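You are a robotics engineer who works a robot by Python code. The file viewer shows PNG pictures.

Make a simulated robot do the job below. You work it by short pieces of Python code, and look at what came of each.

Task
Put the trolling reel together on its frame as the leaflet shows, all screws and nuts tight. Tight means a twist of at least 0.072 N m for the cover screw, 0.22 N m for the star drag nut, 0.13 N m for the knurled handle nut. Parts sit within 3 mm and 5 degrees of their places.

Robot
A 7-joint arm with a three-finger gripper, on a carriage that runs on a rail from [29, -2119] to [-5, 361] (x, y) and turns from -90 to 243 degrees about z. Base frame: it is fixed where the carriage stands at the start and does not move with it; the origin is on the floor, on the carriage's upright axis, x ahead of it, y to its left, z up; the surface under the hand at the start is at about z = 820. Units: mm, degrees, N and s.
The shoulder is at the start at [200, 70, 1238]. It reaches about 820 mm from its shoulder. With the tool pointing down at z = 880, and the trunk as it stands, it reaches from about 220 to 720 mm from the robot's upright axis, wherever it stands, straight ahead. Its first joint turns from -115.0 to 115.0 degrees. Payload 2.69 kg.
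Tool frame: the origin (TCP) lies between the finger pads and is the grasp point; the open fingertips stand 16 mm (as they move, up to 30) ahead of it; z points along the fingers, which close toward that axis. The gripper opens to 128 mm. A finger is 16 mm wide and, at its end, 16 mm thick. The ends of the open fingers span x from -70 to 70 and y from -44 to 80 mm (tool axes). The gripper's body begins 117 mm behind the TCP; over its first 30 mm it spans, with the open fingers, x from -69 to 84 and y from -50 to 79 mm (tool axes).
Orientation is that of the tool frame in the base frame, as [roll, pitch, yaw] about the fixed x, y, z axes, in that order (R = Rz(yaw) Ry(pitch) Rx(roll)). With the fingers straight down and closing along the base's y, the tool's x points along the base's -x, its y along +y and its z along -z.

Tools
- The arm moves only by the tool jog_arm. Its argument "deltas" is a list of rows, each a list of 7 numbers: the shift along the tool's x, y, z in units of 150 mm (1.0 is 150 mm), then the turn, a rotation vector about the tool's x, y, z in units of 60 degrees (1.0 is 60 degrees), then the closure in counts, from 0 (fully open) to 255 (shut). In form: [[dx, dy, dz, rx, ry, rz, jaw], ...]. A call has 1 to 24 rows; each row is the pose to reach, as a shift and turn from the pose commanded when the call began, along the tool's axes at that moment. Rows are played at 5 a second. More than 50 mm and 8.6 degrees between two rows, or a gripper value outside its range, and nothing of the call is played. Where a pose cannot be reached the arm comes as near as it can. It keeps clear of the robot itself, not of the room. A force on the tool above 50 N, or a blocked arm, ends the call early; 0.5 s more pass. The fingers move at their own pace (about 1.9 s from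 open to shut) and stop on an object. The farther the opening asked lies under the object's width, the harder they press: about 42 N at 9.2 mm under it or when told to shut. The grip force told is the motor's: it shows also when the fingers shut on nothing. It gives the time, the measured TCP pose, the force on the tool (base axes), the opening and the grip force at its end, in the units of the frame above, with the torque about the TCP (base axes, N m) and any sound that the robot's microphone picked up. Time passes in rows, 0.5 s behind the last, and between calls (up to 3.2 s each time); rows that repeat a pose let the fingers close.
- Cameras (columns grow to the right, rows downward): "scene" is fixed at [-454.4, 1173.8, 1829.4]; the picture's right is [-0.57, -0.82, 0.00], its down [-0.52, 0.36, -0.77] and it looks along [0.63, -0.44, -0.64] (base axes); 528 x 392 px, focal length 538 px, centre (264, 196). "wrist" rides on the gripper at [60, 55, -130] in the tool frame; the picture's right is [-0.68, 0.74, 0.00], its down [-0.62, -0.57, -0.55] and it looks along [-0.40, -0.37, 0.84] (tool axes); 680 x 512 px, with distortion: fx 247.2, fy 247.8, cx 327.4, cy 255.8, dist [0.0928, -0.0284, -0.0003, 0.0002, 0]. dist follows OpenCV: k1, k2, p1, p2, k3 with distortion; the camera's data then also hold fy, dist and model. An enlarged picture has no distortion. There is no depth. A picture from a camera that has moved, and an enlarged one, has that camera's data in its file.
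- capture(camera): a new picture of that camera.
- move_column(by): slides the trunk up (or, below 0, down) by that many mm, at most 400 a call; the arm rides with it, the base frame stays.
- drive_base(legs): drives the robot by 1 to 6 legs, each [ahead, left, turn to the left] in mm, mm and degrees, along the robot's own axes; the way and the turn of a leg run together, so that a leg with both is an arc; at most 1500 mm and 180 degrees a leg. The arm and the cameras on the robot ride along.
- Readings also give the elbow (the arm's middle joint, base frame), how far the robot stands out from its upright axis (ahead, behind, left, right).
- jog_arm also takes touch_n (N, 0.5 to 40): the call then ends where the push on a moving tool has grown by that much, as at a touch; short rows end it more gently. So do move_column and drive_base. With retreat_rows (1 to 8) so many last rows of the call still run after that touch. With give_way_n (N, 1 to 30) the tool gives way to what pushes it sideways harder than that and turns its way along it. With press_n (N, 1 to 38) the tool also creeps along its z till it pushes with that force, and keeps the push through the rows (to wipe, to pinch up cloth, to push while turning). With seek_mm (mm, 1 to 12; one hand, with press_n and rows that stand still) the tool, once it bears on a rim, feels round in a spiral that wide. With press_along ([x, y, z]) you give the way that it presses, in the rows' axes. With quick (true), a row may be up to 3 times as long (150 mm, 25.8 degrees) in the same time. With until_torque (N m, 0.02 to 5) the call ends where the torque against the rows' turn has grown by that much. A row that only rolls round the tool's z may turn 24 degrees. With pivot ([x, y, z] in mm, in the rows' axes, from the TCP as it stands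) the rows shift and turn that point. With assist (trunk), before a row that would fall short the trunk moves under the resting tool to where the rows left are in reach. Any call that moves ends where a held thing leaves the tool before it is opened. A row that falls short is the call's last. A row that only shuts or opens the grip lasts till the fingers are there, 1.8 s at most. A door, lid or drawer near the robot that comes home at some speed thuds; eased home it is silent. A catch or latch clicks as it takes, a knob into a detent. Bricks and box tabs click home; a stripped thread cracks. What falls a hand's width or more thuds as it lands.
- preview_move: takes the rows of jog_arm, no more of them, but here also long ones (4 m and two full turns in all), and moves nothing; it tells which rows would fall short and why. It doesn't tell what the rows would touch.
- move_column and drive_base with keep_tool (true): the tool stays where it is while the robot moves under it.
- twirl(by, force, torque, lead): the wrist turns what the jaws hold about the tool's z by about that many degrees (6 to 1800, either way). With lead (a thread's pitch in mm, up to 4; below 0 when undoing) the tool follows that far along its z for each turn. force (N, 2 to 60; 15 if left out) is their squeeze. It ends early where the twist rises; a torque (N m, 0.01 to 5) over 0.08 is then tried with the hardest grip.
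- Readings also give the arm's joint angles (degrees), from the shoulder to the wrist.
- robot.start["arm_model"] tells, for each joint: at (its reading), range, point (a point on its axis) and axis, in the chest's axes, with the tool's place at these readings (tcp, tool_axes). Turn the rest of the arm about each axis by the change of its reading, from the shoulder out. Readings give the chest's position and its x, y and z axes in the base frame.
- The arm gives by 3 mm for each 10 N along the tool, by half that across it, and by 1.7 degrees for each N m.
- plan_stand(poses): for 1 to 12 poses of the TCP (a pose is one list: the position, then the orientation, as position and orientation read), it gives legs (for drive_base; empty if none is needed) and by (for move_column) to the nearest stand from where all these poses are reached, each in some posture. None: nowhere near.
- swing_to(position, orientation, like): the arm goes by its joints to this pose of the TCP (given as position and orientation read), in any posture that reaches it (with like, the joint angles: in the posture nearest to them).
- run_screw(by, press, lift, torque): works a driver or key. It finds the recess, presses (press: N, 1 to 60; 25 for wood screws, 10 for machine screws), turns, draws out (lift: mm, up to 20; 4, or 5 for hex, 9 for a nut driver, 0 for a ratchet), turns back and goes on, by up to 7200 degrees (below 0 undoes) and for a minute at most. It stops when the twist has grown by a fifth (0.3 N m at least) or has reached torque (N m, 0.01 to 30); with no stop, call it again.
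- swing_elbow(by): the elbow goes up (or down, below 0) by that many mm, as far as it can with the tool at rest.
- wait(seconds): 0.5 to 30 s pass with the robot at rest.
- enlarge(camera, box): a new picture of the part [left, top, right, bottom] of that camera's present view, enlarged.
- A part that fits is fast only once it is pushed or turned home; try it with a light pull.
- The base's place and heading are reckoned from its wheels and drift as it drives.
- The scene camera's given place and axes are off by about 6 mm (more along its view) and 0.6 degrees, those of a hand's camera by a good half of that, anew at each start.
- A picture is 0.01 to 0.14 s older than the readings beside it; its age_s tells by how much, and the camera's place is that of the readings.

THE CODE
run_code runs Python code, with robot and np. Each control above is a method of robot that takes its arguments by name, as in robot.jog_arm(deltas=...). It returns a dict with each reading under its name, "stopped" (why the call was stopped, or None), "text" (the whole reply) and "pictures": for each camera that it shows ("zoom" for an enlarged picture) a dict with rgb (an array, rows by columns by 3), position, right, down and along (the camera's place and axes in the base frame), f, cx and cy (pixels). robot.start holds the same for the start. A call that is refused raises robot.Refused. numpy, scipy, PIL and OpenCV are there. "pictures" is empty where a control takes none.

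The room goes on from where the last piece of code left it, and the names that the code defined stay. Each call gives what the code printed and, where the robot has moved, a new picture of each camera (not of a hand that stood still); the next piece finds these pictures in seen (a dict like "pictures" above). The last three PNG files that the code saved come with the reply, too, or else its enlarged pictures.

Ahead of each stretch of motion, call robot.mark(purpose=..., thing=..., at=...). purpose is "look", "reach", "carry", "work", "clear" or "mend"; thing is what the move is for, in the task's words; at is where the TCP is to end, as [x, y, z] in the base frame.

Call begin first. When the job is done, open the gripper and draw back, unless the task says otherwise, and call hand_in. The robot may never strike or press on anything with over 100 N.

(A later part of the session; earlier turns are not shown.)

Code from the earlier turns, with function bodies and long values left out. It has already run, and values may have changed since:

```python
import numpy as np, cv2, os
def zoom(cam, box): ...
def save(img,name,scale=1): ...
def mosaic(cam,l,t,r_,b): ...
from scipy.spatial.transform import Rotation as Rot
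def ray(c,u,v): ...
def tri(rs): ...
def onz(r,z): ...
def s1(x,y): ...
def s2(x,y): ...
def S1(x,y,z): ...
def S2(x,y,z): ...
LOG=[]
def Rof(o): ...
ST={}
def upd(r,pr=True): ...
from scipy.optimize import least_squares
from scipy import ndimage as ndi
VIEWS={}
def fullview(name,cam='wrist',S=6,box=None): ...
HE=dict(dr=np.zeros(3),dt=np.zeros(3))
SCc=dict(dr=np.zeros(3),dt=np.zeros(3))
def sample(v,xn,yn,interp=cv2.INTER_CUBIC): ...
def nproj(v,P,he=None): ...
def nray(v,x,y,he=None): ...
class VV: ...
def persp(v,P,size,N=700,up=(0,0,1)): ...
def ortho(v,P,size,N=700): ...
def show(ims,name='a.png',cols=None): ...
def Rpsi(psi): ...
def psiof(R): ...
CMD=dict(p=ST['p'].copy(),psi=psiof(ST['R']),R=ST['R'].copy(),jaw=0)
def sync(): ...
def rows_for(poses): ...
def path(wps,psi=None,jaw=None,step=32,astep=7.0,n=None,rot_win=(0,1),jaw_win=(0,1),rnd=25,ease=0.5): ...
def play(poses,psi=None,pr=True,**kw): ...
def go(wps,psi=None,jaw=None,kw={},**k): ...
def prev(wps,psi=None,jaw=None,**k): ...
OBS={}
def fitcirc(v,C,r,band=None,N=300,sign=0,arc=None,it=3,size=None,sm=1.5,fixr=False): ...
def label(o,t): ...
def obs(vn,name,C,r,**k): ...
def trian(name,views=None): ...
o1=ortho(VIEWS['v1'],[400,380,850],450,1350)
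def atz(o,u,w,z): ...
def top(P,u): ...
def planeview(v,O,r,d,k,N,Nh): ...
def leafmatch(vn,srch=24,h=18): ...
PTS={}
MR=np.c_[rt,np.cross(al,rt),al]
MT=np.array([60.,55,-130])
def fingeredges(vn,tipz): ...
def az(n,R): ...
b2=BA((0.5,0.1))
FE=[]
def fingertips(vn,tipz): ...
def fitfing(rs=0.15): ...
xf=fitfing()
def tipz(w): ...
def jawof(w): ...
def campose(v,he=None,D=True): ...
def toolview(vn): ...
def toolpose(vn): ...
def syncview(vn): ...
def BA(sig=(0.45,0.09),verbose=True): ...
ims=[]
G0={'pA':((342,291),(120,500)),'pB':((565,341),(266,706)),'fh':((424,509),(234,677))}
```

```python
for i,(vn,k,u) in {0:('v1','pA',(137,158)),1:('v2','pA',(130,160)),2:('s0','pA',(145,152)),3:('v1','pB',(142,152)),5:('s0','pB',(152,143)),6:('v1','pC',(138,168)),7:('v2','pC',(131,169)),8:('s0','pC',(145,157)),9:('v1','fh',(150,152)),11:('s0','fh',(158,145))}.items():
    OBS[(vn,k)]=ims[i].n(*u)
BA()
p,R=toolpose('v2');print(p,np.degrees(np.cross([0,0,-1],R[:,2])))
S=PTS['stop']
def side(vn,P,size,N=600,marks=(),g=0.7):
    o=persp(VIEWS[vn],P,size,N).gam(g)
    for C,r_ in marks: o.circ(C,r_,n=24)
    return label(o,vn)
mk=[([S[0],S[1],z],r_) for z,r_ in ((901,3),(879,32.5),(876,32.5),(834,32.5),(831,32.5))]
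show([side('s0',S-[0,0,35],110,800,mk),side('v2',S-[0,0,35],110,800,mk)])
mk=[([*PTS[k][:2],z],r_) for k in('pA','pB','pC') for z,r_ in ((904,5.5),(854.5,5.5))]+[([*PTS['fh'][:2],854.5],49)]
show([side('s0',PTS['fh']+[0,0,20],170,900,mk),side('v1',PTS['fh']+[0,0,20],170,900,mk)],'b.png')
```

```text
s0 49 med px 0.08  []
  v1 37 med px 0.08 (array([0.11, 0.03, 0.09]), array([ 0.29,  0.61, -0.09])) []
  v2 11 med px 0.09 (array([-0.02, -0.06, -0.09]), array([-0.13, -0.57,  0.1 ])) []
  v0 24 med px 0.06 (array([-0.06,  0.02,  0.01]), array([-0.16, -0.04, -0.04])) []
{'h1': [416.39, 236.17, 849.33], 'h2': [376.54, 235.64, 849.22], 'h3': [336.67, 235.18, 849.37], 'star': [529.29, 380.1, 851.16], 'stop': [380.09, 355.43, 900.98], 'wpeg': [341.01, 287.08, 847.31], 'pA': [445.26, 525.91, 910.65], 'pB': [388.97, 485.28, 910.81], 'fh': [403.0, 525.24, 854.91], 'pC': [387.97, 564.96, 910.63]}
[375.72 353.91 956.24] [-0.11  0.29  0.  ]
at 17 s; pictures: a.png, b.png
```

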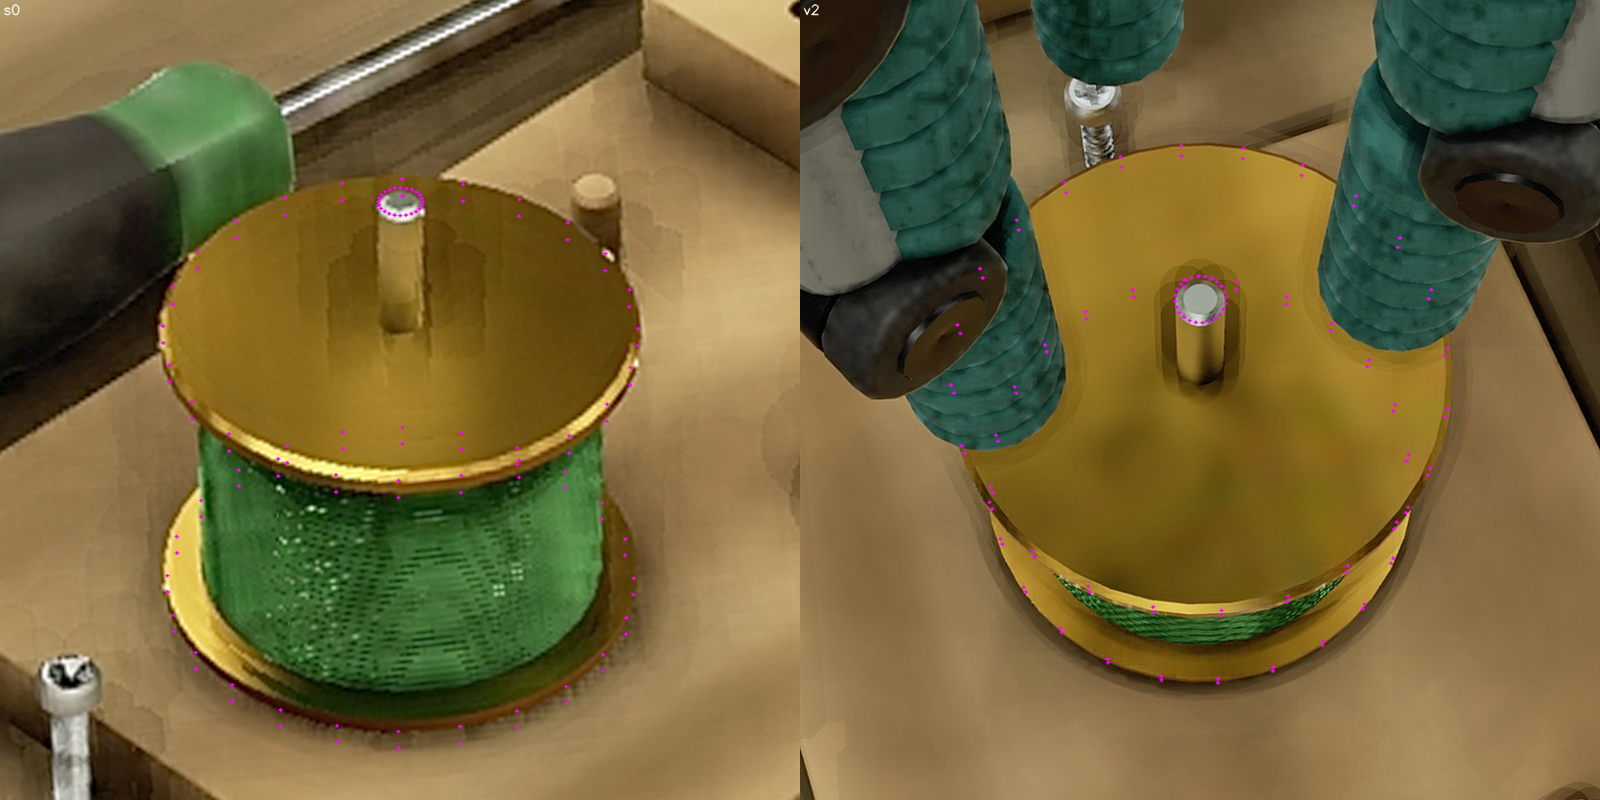

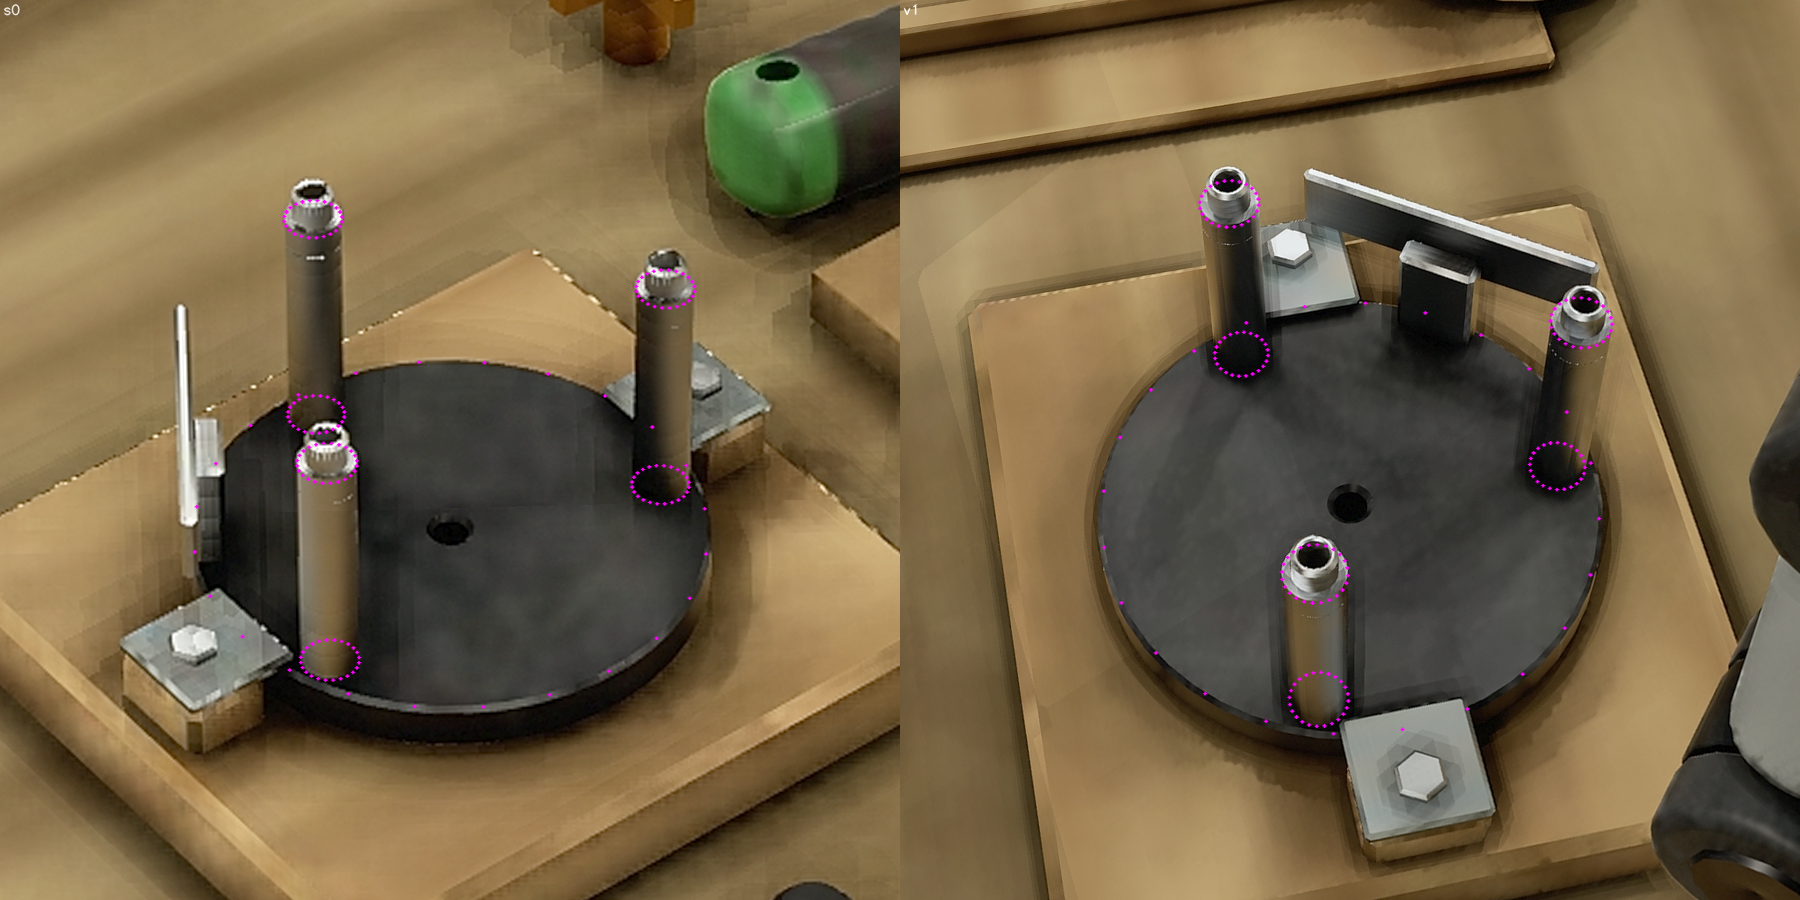

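```python
syncview('v2')
def hold(n,jaw=None,poses=None):
    p,R,j=poses[-1] if poses else (CMD['p'],CMD['R'],CMD['jaw'])
    return [(p,R,j if jaw is None else jaw)]*n
S=PTS['stop']
poses,psi=path([[S[0],S[1],935],[S[0],S[1],910.7]],jaw=jawof(20),n=6)
poses+=hold(1,poses=poses)
poses+=hold(2,255,poses)
r=play(poses,psi)
def nbox(P,half,cam='wrist'):
    """raw-pixel box around world point(s)"""
    c=robot.capture(camera=cam)['pictures'][cam]
    P=np.atleast_2d(P).astype(float);Q=np.concatenate([P+np.array(d)*half for d in [(1,0,0),(-1,0,0),(0,1,0),(0,-1,0),(0,0,1),(0,0,-1)]])
    q=(Q-c['position'])@np.array([c['right'],c['down'],c['along']]).T
    K=np.array([[c['f'],0,c['cx']],[0,c.get('fy',c['f']),c['cy']],[0,0,1]])
    u=cv2.projectPoints(q,np.zeros(3),np.zeros(3),K,np.array(c.get('dist',np.zeros(5)),float))[0][:,0]
    return (u[:,0].min()-6,u[:,1].min()-6,u[:,0].max()+6,u[:,1].max()+6)
def look(vn,P,half,cam='wrist'): return fullview(vn,cam,box=nbox(P,half,cam))
look('v3',[[380,355,880]],40);look('v3',[PTS['h1'],PTS['h2']],5);look('v3',PTS['star'],8);look('v3',PTS['wpeg'],8);look('s3',[380,355,880],60,'scene')
p,R=toolpose('v3');print(p,np.degrees(np.cross([0,0,-1],R[:,2])))
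show([side('v3',[380,355,880],90,700),side('s3',[380,355,880],130,700)])
```

```text
view tool [375.72 353.91 956.24] - cmd [-0.28 -2.09  1.24] - meas [-0.08 -2.29  0.74] tilt [-0.11  0.29] psi 114.76
time_s: 20.2 | position: [380.6, 357.2, 910.0] | orientation: [-179.8, 0.0, -65.1] | wrist_force: [-0.4, 0.0, -0.1] | mean force: [-0.13, -0.15, 0.19] | torque: [-0.01, 0.02, -0.01] | gripper_width: 5.0 | grasp_force: 40.5 | joint angles: [76.9, -66.1, 46.3, 140.6, 2.1, -8.3, -93.1] | joints allow a turn about the tool's z of: [360.0, -240.0]
  cmd [380.09 355.43 910.7 ] 114.8 meas-cmd [ 0.51  1.77 -0.7 ] [ 0.08 -0.18  0.14] stopped: None
[379.96 358.04 909.08] [ 0.12 -0.26  0.  ]
at 20 s; pictures: scene, wrist, a.png
```

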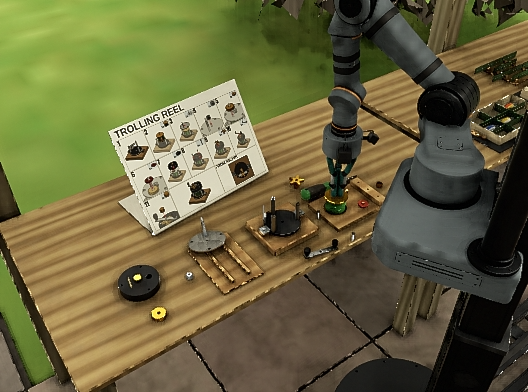

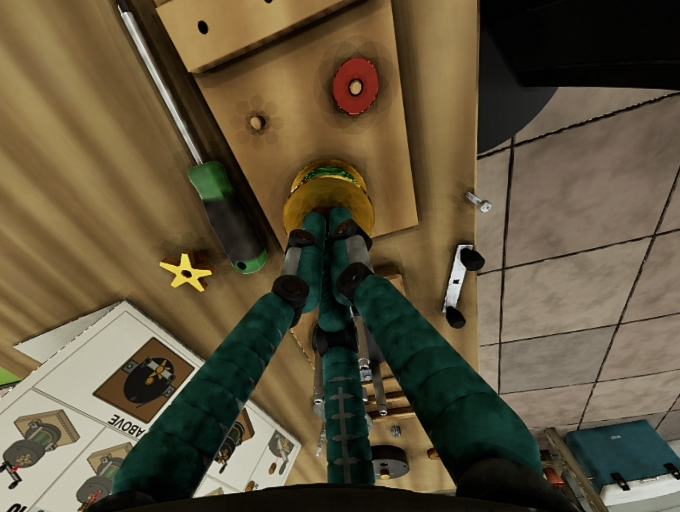

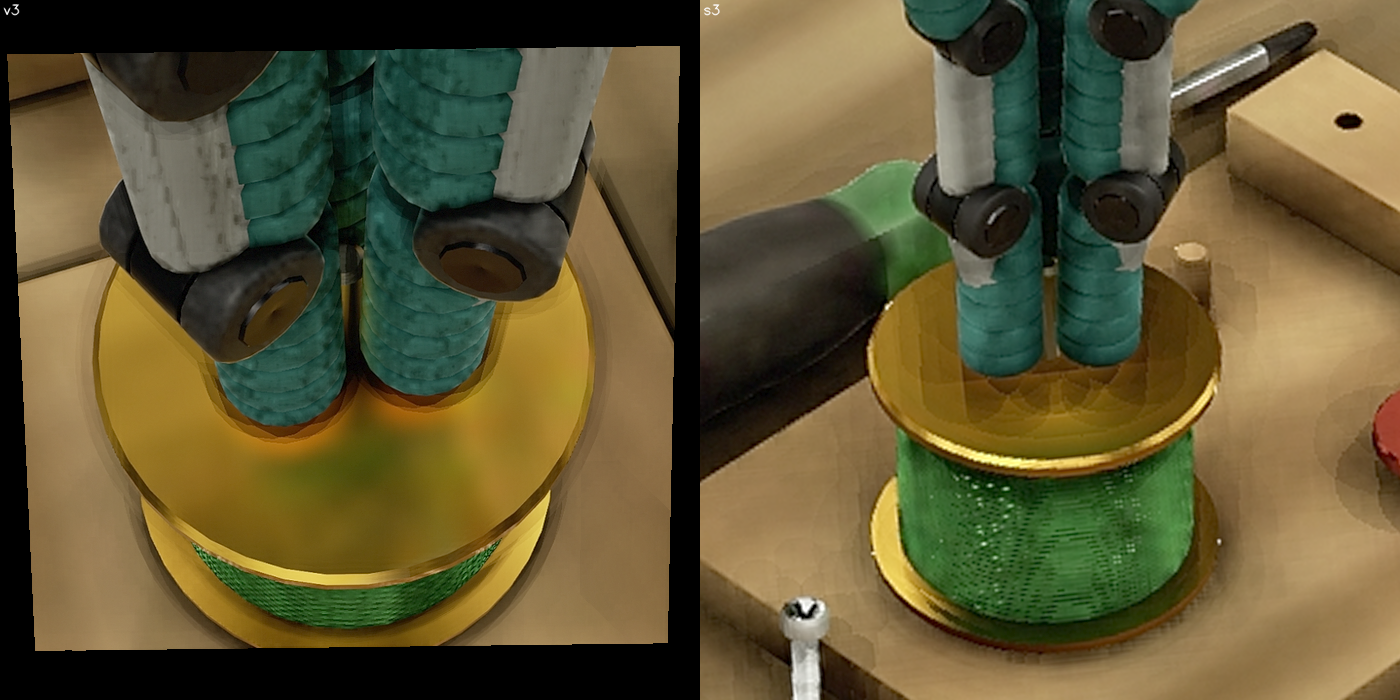

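```python
ims=[obs('v3','h1',PTS['h1'],2.7,band=2.5),obs('v3','star',PTS['star'],4.9,band=2.5),obs('v3','wpeg',PTS['wpeg']+[0,-1,0],3.5,band=1.0)]
look('v3',[[640,430,830],[700,500,920]],20);leafmatch('v3')
show(ims);BA((1.0,0.15))
for vn in ('v0','v1','v2','v3'):
    p,R=toolpose(vn);v=VIEWS[vn];print(vn,p,'-meas',p-v['p'],np.degrees(Rot.from_matrix(R@v['R'].T).as_rotvec()),'tilt',np.degrees(np.cross([0,0,-1],R[:,2])))
```

```text
v3 h1 [415.28 238.59 849.33] r 2.73 err 0.01 inl 1.00
v3 star [527.4  381.44 851.16] r 4.96 err 0.02 inl 0.95
v3 wpeg [340.81 287.76 847.31] r 3.49 err 0.12 inl 0.78
v3 6
  v3 9 med px 0.13 (array([-0.17,  0.12, -0.07]), array([ 0.63, -0.67,  1.57])) [('wpeg', 9.5), ('L25', 15.6), ('L30', 52.4)]
  s0 49 med px 0.07  [('L21', 5.9)]
  v1 37 med px 0.09 (array([0.16, 0.  , 0.11]), array([ 0.06,  0.86, -0.6 ])) [('L21', 8.8)]
  v2 11 med px 0.18 (array([ 0.05, -0.11, -0.07]), array([-0.42, -0.47, -0.95])) []
  v0 24 med px 0.07 (array([-0.01, -0.02,  0.03]), array([-0.25,  0.25, -0.13])) []
{'h1': [416.55, 236.43, 847.35], 'h2': [376.55, 235.88, 847.22], 'h3': [336.53, 235.4, 847.34], 'star': [529.4, 380.83, 850.18], 'stop': [380.04, 356.08, 899.27], 'wpeg': [340.87, 287.45, 845.1], 'pA': [445.39, 527.22, 909.27], 'pB': [388.92, 486.44, 909.33], 'fh': [403.01, 526.6, 853.29], 'pC': [387.87, 566.42, 909.25]}
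v0 [ 507.12  310.09 1185.77] -meas [ 0.32 -1.21  0.57] [-0.   -0.    0.02] tilt [-0.01  0.1   0.  ]
v1 [ 440.05  338.97 1070.76] -meas [ 0.05 -1.33  0.16] [ 0.08 -0.24  0.08] tilt [0.11 0.12 0.  ]
v2 [375.51 354.18 955.29] -meas [-0.29 -2.02 -0.21] [ 0.09 -0.03 -0.12] tilt [-0.04  0.24  0.  ]
v3 [380.41 356.95 910.37] -meas [-0.19 -0.25  0.37] [-0.13  0.05 -0.11] tilt [-0.05 -0.14 -0.  ]
at 20 s; pictures: a.png
```

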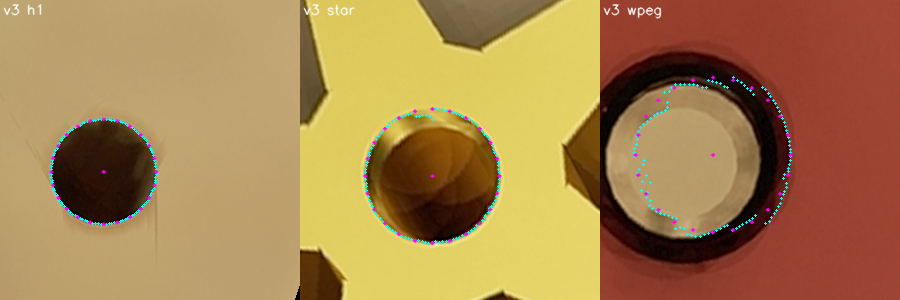

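```python
def blend(v):
    z=v['tiles'][-1];cp=np.array(z['position'],float);U,_,Vt=np.linalg.svd(np.array([z['right'],z['down'],z['along']]).T);cR=U@Vt
    if v['cam']!='wrist': v['cp']=cp;v['cR']=cR;return
    Rt=cR@MR.T;pt=cp-Rt@MT;v['pc']=pt;v['Rc']=Rt
    R=Rot.from_rotvec(0.35*Rot.from_matrix(Rt@v['R'].T).as_rotvec()).as_matrix()@v['R'];p=v['p']+0.15*(pt-v['p'])
    v['cp']=p+R@MT;v['cR']=R@MR
_fv=fullview
def fullview(name,cam='wrist',S=6,box=None):
    v=_fv(name,cam,S,box);blend(v);return v
for v in VIEWS.values(): blend(v);v.pop('D',None)
for k in [('v3','L25'),('v3','L30'),('s0','L21'),('v1','L21')]: OBS.pop(k,None)
PTS.pop('L21',None)
OBS[('v3','wpeg')]=fitcirc('v3',onz(ims[2].ray(85,160),846),3.5,band=0.6).nn
BA((0.4,0.09))
for vn in ('v0','v1','v2','v3'):
    p,R=toolpose(vn);v=VIEWS[vn];print(vn,p,'-meas',p-v['p'],np.degrees(Rot.from_matrix(R@v['R'].T).as_rotvec()),'-cam',p-v['pc'],np.degrees(Rot.from_matrix(R@v['Rc'].T).as_rotvec()),'tilt',np.degrees(np.cross([0,0,-1],R[:,2])))
show([cv2.resize(seen['scene']['rgb'],(264,196))])
```

```text
v3 6 med px 0.16 (array([-0.02,  0.03, -0.01]), array([0.11, 0.29, 0.07])) []
  s0 48 med px 0.08  []
  v1 36 med px 0.09 (array([ 0.05, -0.09,  0.09]), array([ 0.1 ,  0.05, -0.11])) []
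  v2 11 med px 0.17 (array([ 0.01,  0.01, -0.11]), array([-0.24, -0.47,  0.07])) []
  v0 24 med px 0.07 (array([-0.04,  0.02,  0.02]), array([ 0.03,  0.13, -0.05])) []
{'h1': [416.32, 237.73, 848.64], 'h2': [376.45, 237.2, 848.53], 'h3': [336.57, 236.71, 848.68], 'star': [529.37, 381.83, 850.18], 'stop': [379.99, 357.01, 900.42], 'wpeg': [340.91, 288.64, 846.64], 'pA': [445.16, 527.65, 909.97], 'pB': [388.86, 487.0, 910.17], 'fh': [402.84, 526.98, 854.25], 'pC': [387.82, 566.73, 909.99]}
v0 [ 506.89  311.15 1185.27] -meas [ 0.09 -0.15  0.07] [-0.04  0.02  0.02] -cam [-0.42  1.33 -0.6 ] [-0.04  0.01  0.03] tilt [-0.04  0.12  0.  ]
v1 [ 440.28  340.19 1070.73] -meas [ 0.28 -0.11  0.13] [ 0.02 -0.17  0.08] -cam [ 0.26  2.58 -0.6 ] [0.11 0.07 0.1 ] tilt [0.06 0.19 0.  ]
v2 [375.64 355.47 955.67] -meas [-0.16 -0.73  0.17] [ 0.03  0.04 -0.12] -cam [ 0.04  0.92 -0.45] [-0.01 -0.04 -0.07] tilt [-0.1   0.32  0.  ]
v3 [380.56 357.58 909.9 ] -meas [-0.04  0.38 -0.1 ] [-0.   -0.   -0.02] -cam [ 0.6  -0.46  0.82] [-0.04  0.08  0.02] tilt [ 0.08 -0.18  0.  ]
at 20 s; pictures: a.png
```

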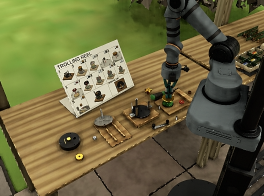

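```python
syncview('v3')
FC=PTS['fh'].copy()
robot.mark(purpose='carry',thing='spool',at=[402.8,527.0,932.0])
p0=CMD['p'].copy()
a=[(p0+[0,0,dz],CMD['R'],255) for dz in (2,7,15)]
sv=dict(CMD);CMD['p']=p0+[0,0,15]
b,psi=path([[p0[0],p0[1],1022],[FC[0],FC[1],1022],[FC[0],FC[1],947]],n=17,rnd=28,ease=0.6)
CMD.update(sv)
r=play(a+b,psi)
def lookframe(vn,sn=None,z=905):
    look(vn,[[*PTS[k][:2],z] for k in ('pA','pB','pC')]+[[FC[0],FC[1],855]],22)
    if sn: look(sn,[FC[0],FC[1],z],70,'scene')
lookframe('v4','s4')
show([side('v4',[FC[0],FC[1],900],150,850),side('s4',[FC[0],FC[1],900],150,850)])
```

```text
view tool [380.56 357.58 909.9 ] - cmd [ 0.47  2.15 -0.8 ] - meas [-0.04  0.38 -0.1 ] tilt [ 0.08 -0.18] psi 114.88
time_s: 22.4 | position: [381.3, 357.4, 980.9] | orientation: [-179.6, -0.1, -65.0] | wrist_force: [1.3, -0.2, 0.2] | torque: [0.0, 0.07, 0.01] | gripper_width: 2.5 | grasp_force: 41.5 | joint angles: [82.3, -73.0, 29.6, 139.5, -3.4, 11.9, -96.4] | joints allow a turn about the tool's z of: [270.0, -80.0] | stopped in row 9: the held thing left the tool; the commanded pose is now the measured one
  cmd [381.3 357.4 980.9] 115.0 meas-cmd [0. 0. 0.] [0. 0. 0.] stopped: stopped in row 9: the held thing left the tool; the commanded pose is now the measured one
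at 22 s; pictures: scene, wrist, a.png
```

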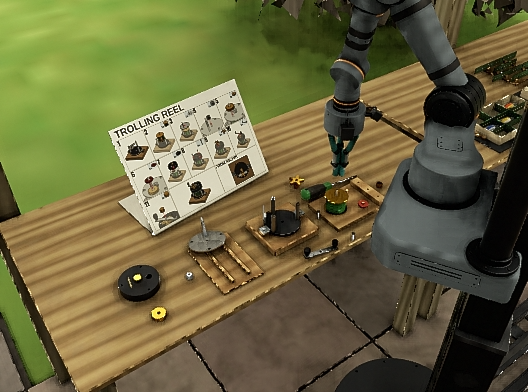

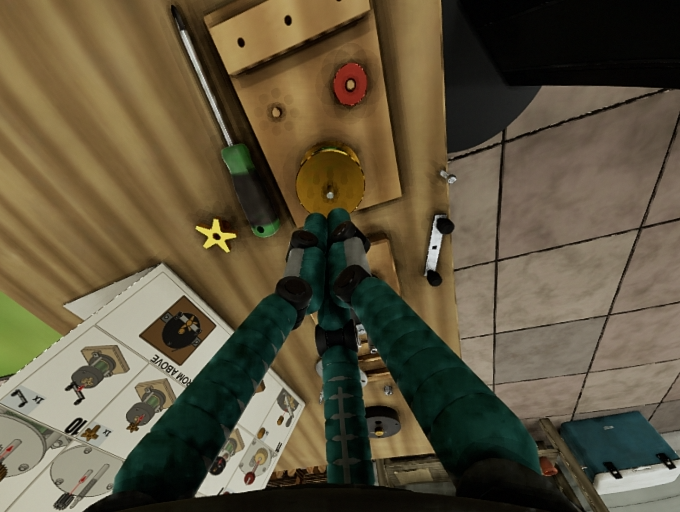

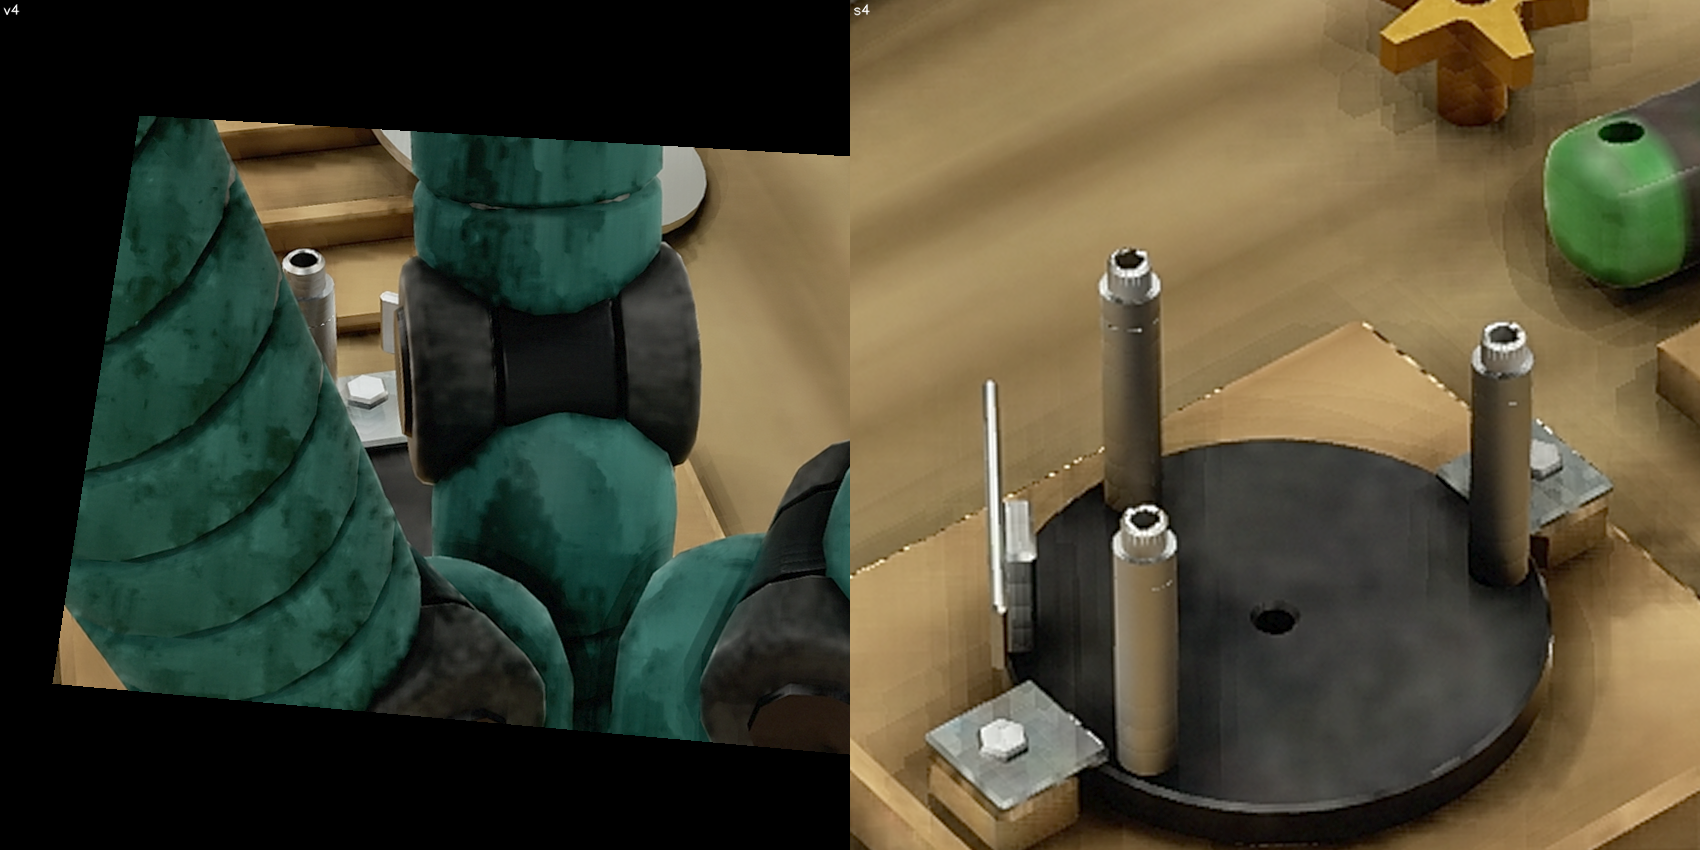

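```python
look('v4',[380,355,870],45);look('v4',[PTS['h1'],PTS['h2'],PTS['h3']],5);look('v4',PTS['star'],8);look('v4',PTS['wpeg'],8);look('s4',[380,355,870],60,'scene')
ims=[obs('v4',k,PTS[k],2.7,band=1.5) for k in('h1','h2','h3')]+[obs('v4','star',PTS['star'],4.9,band=1.5)]
BA((0.4,0.09))
S=PTS['stop']
mk=[([S[0],S[1],z],r_) for z,r_ in ((S[2],2),(878.5,33),(833.5,33))]
show([side('v4',S-[0,0,35],100,600,mk),side('s4',S-[0,0,35],100,600,mk),side('s0',S-[0,0,35],100,600,mk)])
print(robot.start['text'][:0], LOG[-1]['text'])
```

```text
v4 h1 [416.09 236.88 848.64] r 2.75 err 0.01 inl 1.00
v4 h2 [376.08 236.31 848.53] r 2.75 err 0.01 inl 1.00
v4 h3 [336.03 235.79 848.68] r 2.76 err 0.13 inl 0.56
v4 star [529.3  381.7  850.18] r 5.00 err 0.02 inl 0.99
  v3 6 med px 0.16 (array([-0.03,  0.03,  0.01]), array([0.  , 0.17, 0.31])) []
  s0 48 med px 0.07  []
  v1 36 med px 0.09 (array([ 0.04, -0.08,  0.1 ]), array([ 0.01, -0.02,  0.05])) []
  v2 11 med px 0.16 (array([-0.  ,  0.02, -0.09]), array([-0.33, -0.58,  0.28])) []
  v0 24 med px 0.08 (array([-0.06,  0.03,  0.04]), array([-0.03,  0.1 ,  0.04])) []
  v4 4 med px 0.08 (array([ 0.06, -0.01, -0.05]), array([ 0.35,  0.31, -0.7 ])) []
{'h1': [416.19, 237.59, 848.95], 'h2': [376.34, 237.05, 848.85], 'h3': [336.47, 236.57, 849.01], 'star': [529.18, 381.69, 850.45], 'stop': [379.86, 356.84, 900.66], 'wpeg': [340.8, 288.47, 846.93], 'pA': [444.97, 527.42, 910.18], 'pB': [388.71, 486.78, 910.39], 'fh': [402.67, 526.72, 854.49], 'pC': [387.65, 566.47, 910.19]}
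 time_s: 22.4
position: [381.3, 357.4, 980.9]
orientation: [-179.6, -0.1, -65.0]
wrist_force: [1.3, -0.2, 0.2]
torque: [0.0, 0.07, 0.01]
gripper_width: 2.5
grasp_force: 41.5
joint angles: [82.3, -73.0, 29.6, 139.5, -3.4, 11.9, -96.4]
elbow: [307.5, 329.9, 1480.4]
joints allow a turn about the tool's z of: [270.0, -80.0]
trunk travel left (down, up): [-869.0, 121.0]
robot x, y, heading: [-4.3, 355.2, 30.4]
stands out: [386.0, 1440.0, 260.0, 2393.0]
chest position: [-3.6, 359.2, 1250.2]
chest axes: [[0.8611, 0.5084, -0.0019], [-0.5084, 0.8611, 0.0007], [0.002, 0.0003, 1.0]]
stopped in row 9: the held thing left the tool; the commanded pose is now the measured one
at 22 s; pictures: a.png
```

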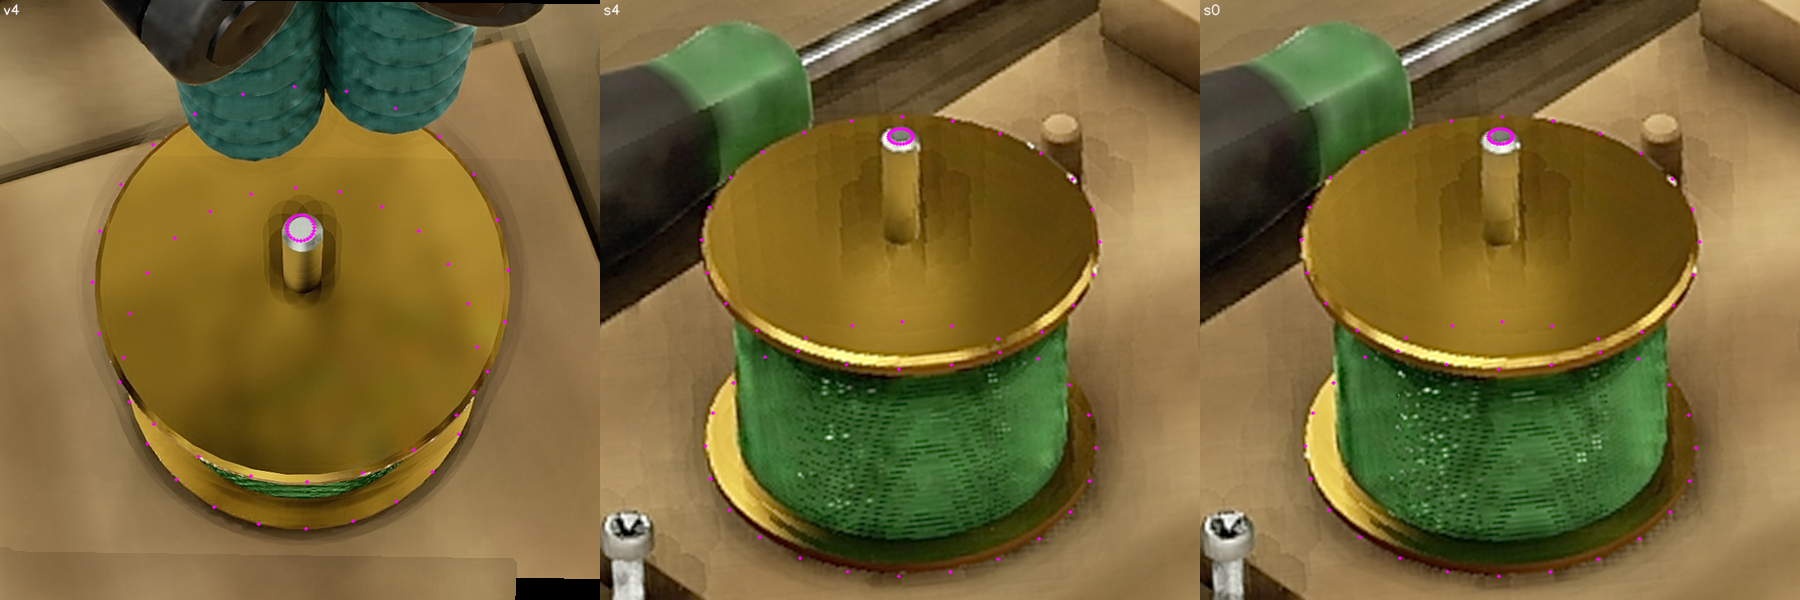

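```python
a=side('s0',FC+[0,0,20],170,900);b=side('v1',FC+[0,0,20],170,900)
show([a,b],'b.png')
for nm,u,w_ in (('barA',(181,306),(696,266)),('barB',(187,521),(408,172)),('stem1',(208,422),(577,268)),('stem2',(212,464),(507,243))):
    p,e=tri([a.ray(*u),b.ray(*w_)]);print(nm,p,np.round(e,2),np.linalg.norm(p[:2]-FC[:2]),np.degrees(np.arctan2(*(p-FC)[1::-1])))
```

```text
barA [455.9  551.16 886.38] [0.09 0.09] 58.30890328660079 24.501240950571674
barB [406.04 585.38 885.88] [0.12 0.12] 58.49137579540843 86.8692661084231
stem1 [434.69 560.98 877.62] [0.73 0.73] 46.589742902709446 46.87326236093409
stem2 [422.37 568.54 879.58] [0.37 0.37] 45.92744551419349 64.83396448228358
at 22 s; pictures: b.png
```

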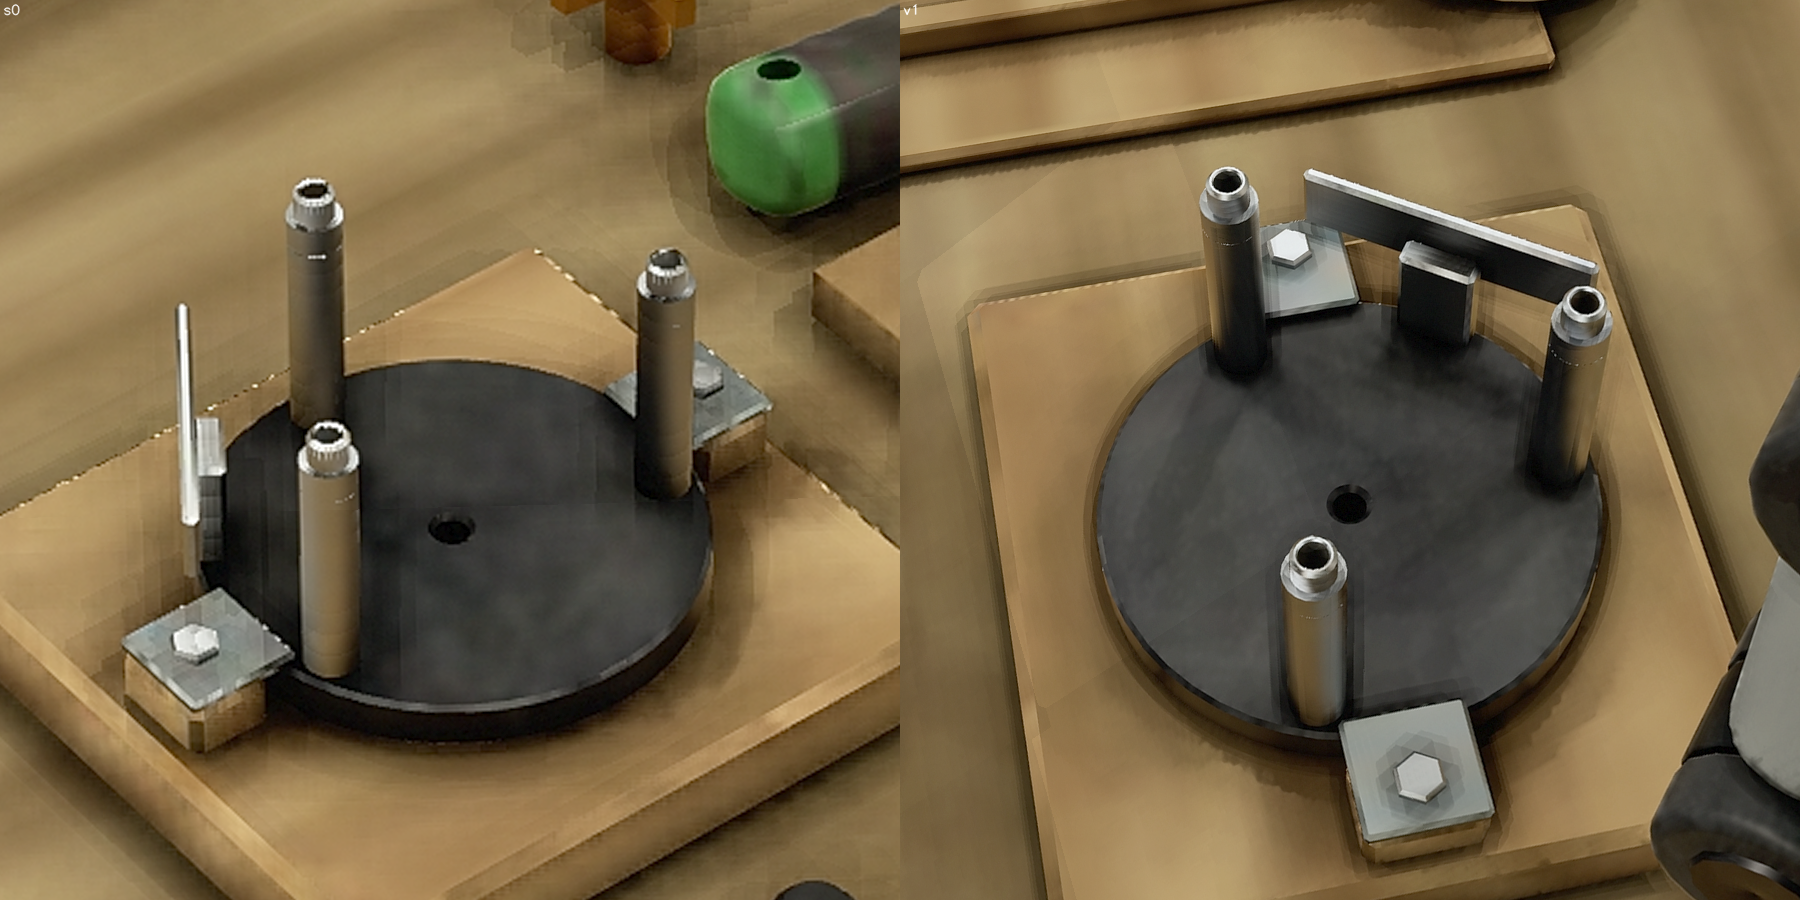

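```python
syncview('v4')
robot.mark(purpose='mend',thing='spool',at=[379.9,356.8,899.4])
S=PTS['stop']
poses,psi=path([[S[0],S[1],935],[S[0],S[1],899.4]],psi=91,jaw=jawof(80),n=10,rot_win=(0,0.6),jaw_win=(0,0.1))
poses+=hold(1,poses=poses)+hold(3,jawof(56),poses)
r=play(poses,psi)
robot.mark(purpose='carry',thing='spool',at=[402.7,526.7,921.0])
p0=CMD['p'].copy()
poses=[(p0+[0,0,dz],CMD['R'],CMD['jaw']) for dz in (1.5,3,3,3,3)]
r=play(poses)
look('v5',[380,355,870],45);look('s5',[380,355,870],60,'scene')
show([side('v5',S-[0,0,35],120,700,mk),side('s5',S-[0,0,35],120,700,mk)])
```

```text
view tool [381.61 357.92 980.02] - cmd [ 0.31  0.52 -0.88] - meas [ 0.31  0.52 -0.88] tilt [ 0.18 -0.42] psi 114.94
time_s: 30.3 | position: [377.7, 356.2, 902.0] | orientation: [180.0, -0.3, -89.2] | wrist_force: [0.2, -0.1, -0.2] | mean force: [0.07, 0.35, 0.03] | torque: [-0.01, 0.0, 0.0] | gripper_width: 65.0 | grasp_force: 36.9 | joint angles: [95.4, -87.5, 49.6, 127.8, -7.8, 3.1, -62.0] | joints allow a turn about the tool's z of: [170.0, -260.0]
  cmd [379.86 356.84 899.4 ] 91 meas-cmd [-2.16 -0.64  2.6 ] [-0.3 -0.  -0.2] stopped: None
time_s: 31.4 | position: [378.5, 355.9, 902.1] | orientation: [180.0, -0.2, -89.2] | wrist_force: [-0.5, 1.2, -1.3] | mean force: [-0.41, 1.46, -1.4] | torque: [0.11, 0.03, -0.03] | gripper_width: 64.4 | grasp_force: 34.9 | joint angles: [94.0, -85.9, 49.1, 128.9, -6.3, 2.4, -63.4] | joints allow a turn about the tool's z of: [180.0, -260.0]
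  cmd [379.86 356.84 902.4 ] 91 meas-cmd [-1.36 -0.94 -0.3 ] [-0.2 -0.  -0.2] stopped: None
at 32 s; pictures: scene, wrist, a.png
```

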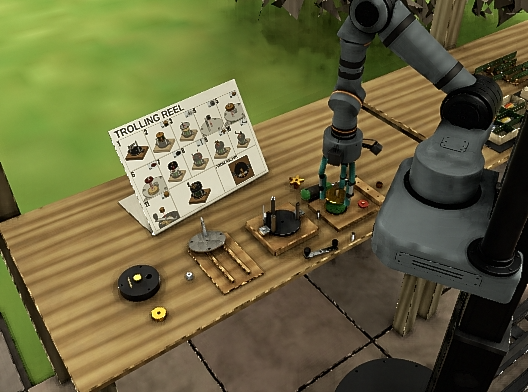

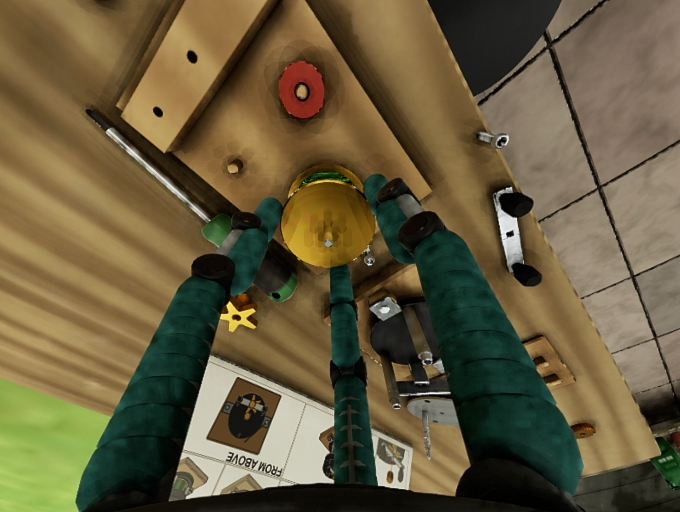

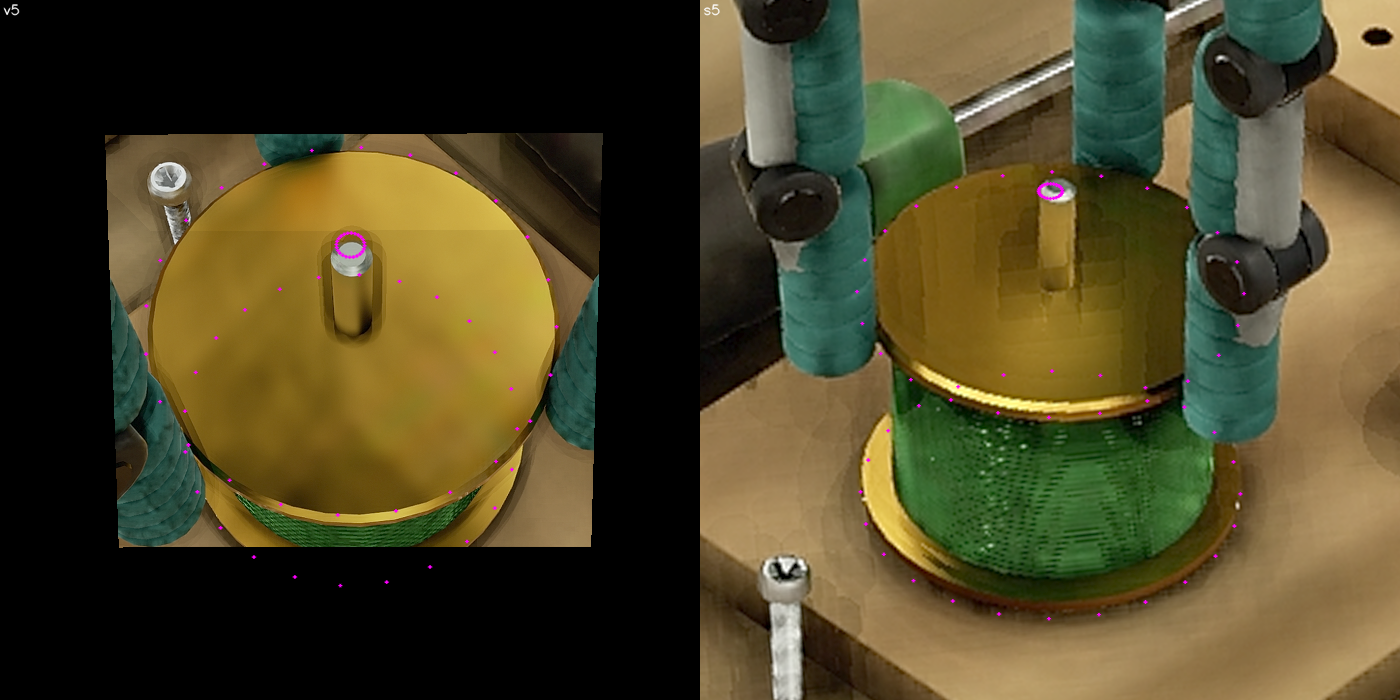

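```python
p0=CMD['p'].copy()
poses=[(p0+[0.4,0.5,dz],CMD['R'],CMD['jaw']) for dz in (2,5,9,14,19,24,24,24)]
r=play(poses,touch_n=10)
print(r['trunk travel left (down, up)'],r['chest position'])
look('v6',[380,355,890],55);look('s6',[380,355,890],60,'scene')
show([side('v6',S-[0,0,15],120,700),side('s6',S-[0,0,15],120,700)])
```

```text
time_s: 35.9 | position: [379.3, 356.8, 925.8] | orientation: [180.0, -0.3, -89.2] | wrist_force: [0.2, -0.7, -1.3] | mean force: [-0.25, 0.18, -1.35] | torque: [0.02, -0.01, 0.01] | gripper_width: 63.9 | grasp_force: 41.1 | joint angles: [88.7, -80.4, 43.1, 133.7, -5.9, 3.8, -64.7] | joints allow a turn about the tool's z of: [240.0, -260.0]
  cmd [380.26 357.34 926.4 ] 91 meas-cmd [-0.96 -0.54 -0.6 ] [-0.3 -0.  -0.2] stopped: None
[-869.0, 121.0] [-6.1, 357.8, 1250.7]
at 36 s; pictures: scene, wrist, a.png
```

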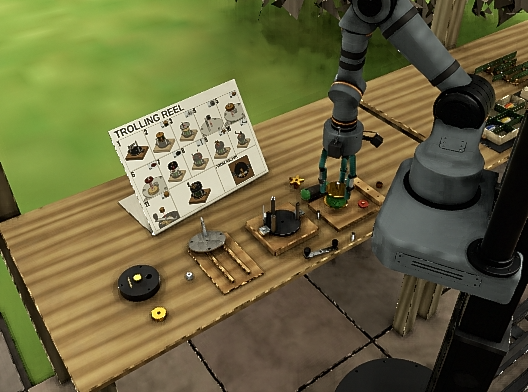

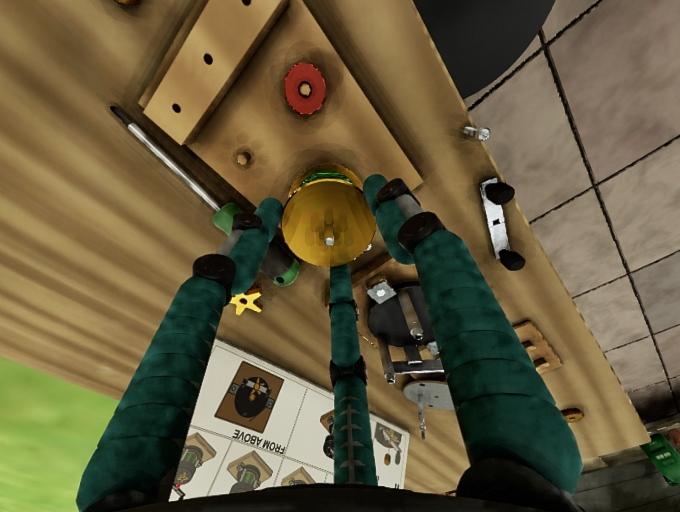

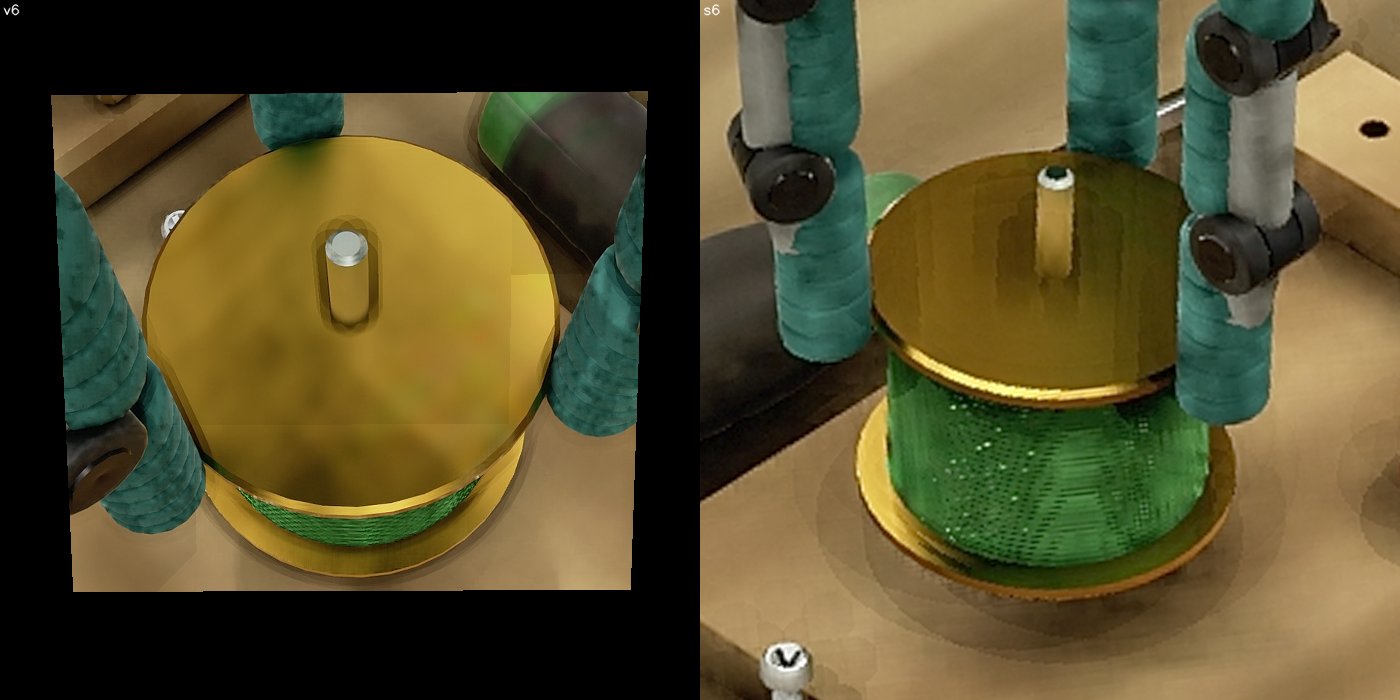

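```python
def camaz(vn,P):
    c,_=campose(VIEWS[vn]);return np.degrees(np.arctan2(c[1]-P[1],c[0]-P[0]))%360
def landmarks(vn,names,band=1.5):
    ims=[]
    for k in names:
        look(vn,PTS[k],8);ims.append(obs(vn,k,PTS[k],{'star':4.95,'wpeg':3.5}.get(k,2.72),band=band))
    return ims
ims=landmarks('v6',['h1','h2'])
look('v6',[[640,430,830],[700,500,920]],20);leafmatch('v6',srch=12);BA((0.4,0.09),verbose=False)
p,R=toolpose('v6');print(p,np.degrees(np.cross([0,0,-1],R[:,2])))
def spoolaxis(vn,sn,c,dz):
    out=[];rs={}
    for v_ in (vn,sn):
        a=camaz(v_,c)
        o1_=fitcirc(v_,[c[0],c[1],900.6+dz],2.0 if v_==vn else 2.9,band=0.6 if v_==vn else 1.2,size=9);o1_=fitcirc(v_,o1_.C,1.85 if v_==vn else 2.9,band=0.4,size=9)
        o2_=fitcirc(v_,[c[0],c[1],878.2+dz],33,band=2.0,N=450,size=80,arc=[(a+55,a+125),(a-125,a-55),(a+150,a+210)])
        o3_=fitcirc(v_,[c[0],c[1],834+dz],33,band=2.0,N=450,size=80,arc=(a-60,a+60) if v_==vn else (a-100,a+100),fixr=True)
        for k,o in zip(('top','fl','low'),(o1_,o2_,o3_)): rs.setdefault(k,[]).append(nray(VIEWS[v_],*o.nn));print(v_,k,o.C,round(o.r,2),round(o.err,2));out.append(o)
    P={k:tri(r_) for k,r_ in rs.items()};print(P);show(out,cols=3);return {k:a[0] for k,a in P.items()}
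SP=spoolaxis('v6','s6',p,24)
```

```text
v6 h1 [416.08 237.36 848.95] r 2.73 err 0.01 inl 1.00
v6 h2 [376.33 236.87 848.85] r 2.74 err 0.01 inl 1.00
v6 0
{'h1': [416.24, 237.5, 848.76], 'h2': [376.37, 236.98, 848.7], 'h3': [336.48, 236.49, 848.84], 'star': [529.29, 381.65, 850.28], 'stop': [379.9, 356.81, 900.51], 'wpeg': [340.81, 288.42, 846.76], 'pA': [445.06, 527.45, 910.03], 'pB': [388.77, 486.8, 910.23], 'fh': [402.75, 526.75, 854.31], 'pC': [387.72, 566.52, 910.03]}
[379.18 356.87 925.91] [-0.28 -0.05 -0.  ]
v6 top [378.36 356.38 924.6 ] 2.0 0.02
v6 fl [379.64 356.71 902.2 ] 32.83 0.11
v6 low [380.71 356.74 858.  ] 33.0 0.11
s6 top [379.07 356.24 924.6 ] 2.39 0.03
s6 fl [380.73 354.84 902.2 ] 32.36 0.2
s6 low [379.87 356.9  858.  ] 33.0 0.29
{'top': (array([378.56, 356.44, 924.79]), [0.2722882385632606, 0.27228823856308365]), 'fl': (array([379.23, 356.19, 903.74]), [0.10972516434448665, 0.10972516434471823]), 'low': (array([380.51, 356.67, 857.67]), [0.3145710966817601, 0.3145710966817606])}
at 36 s; pictures: a.png
```

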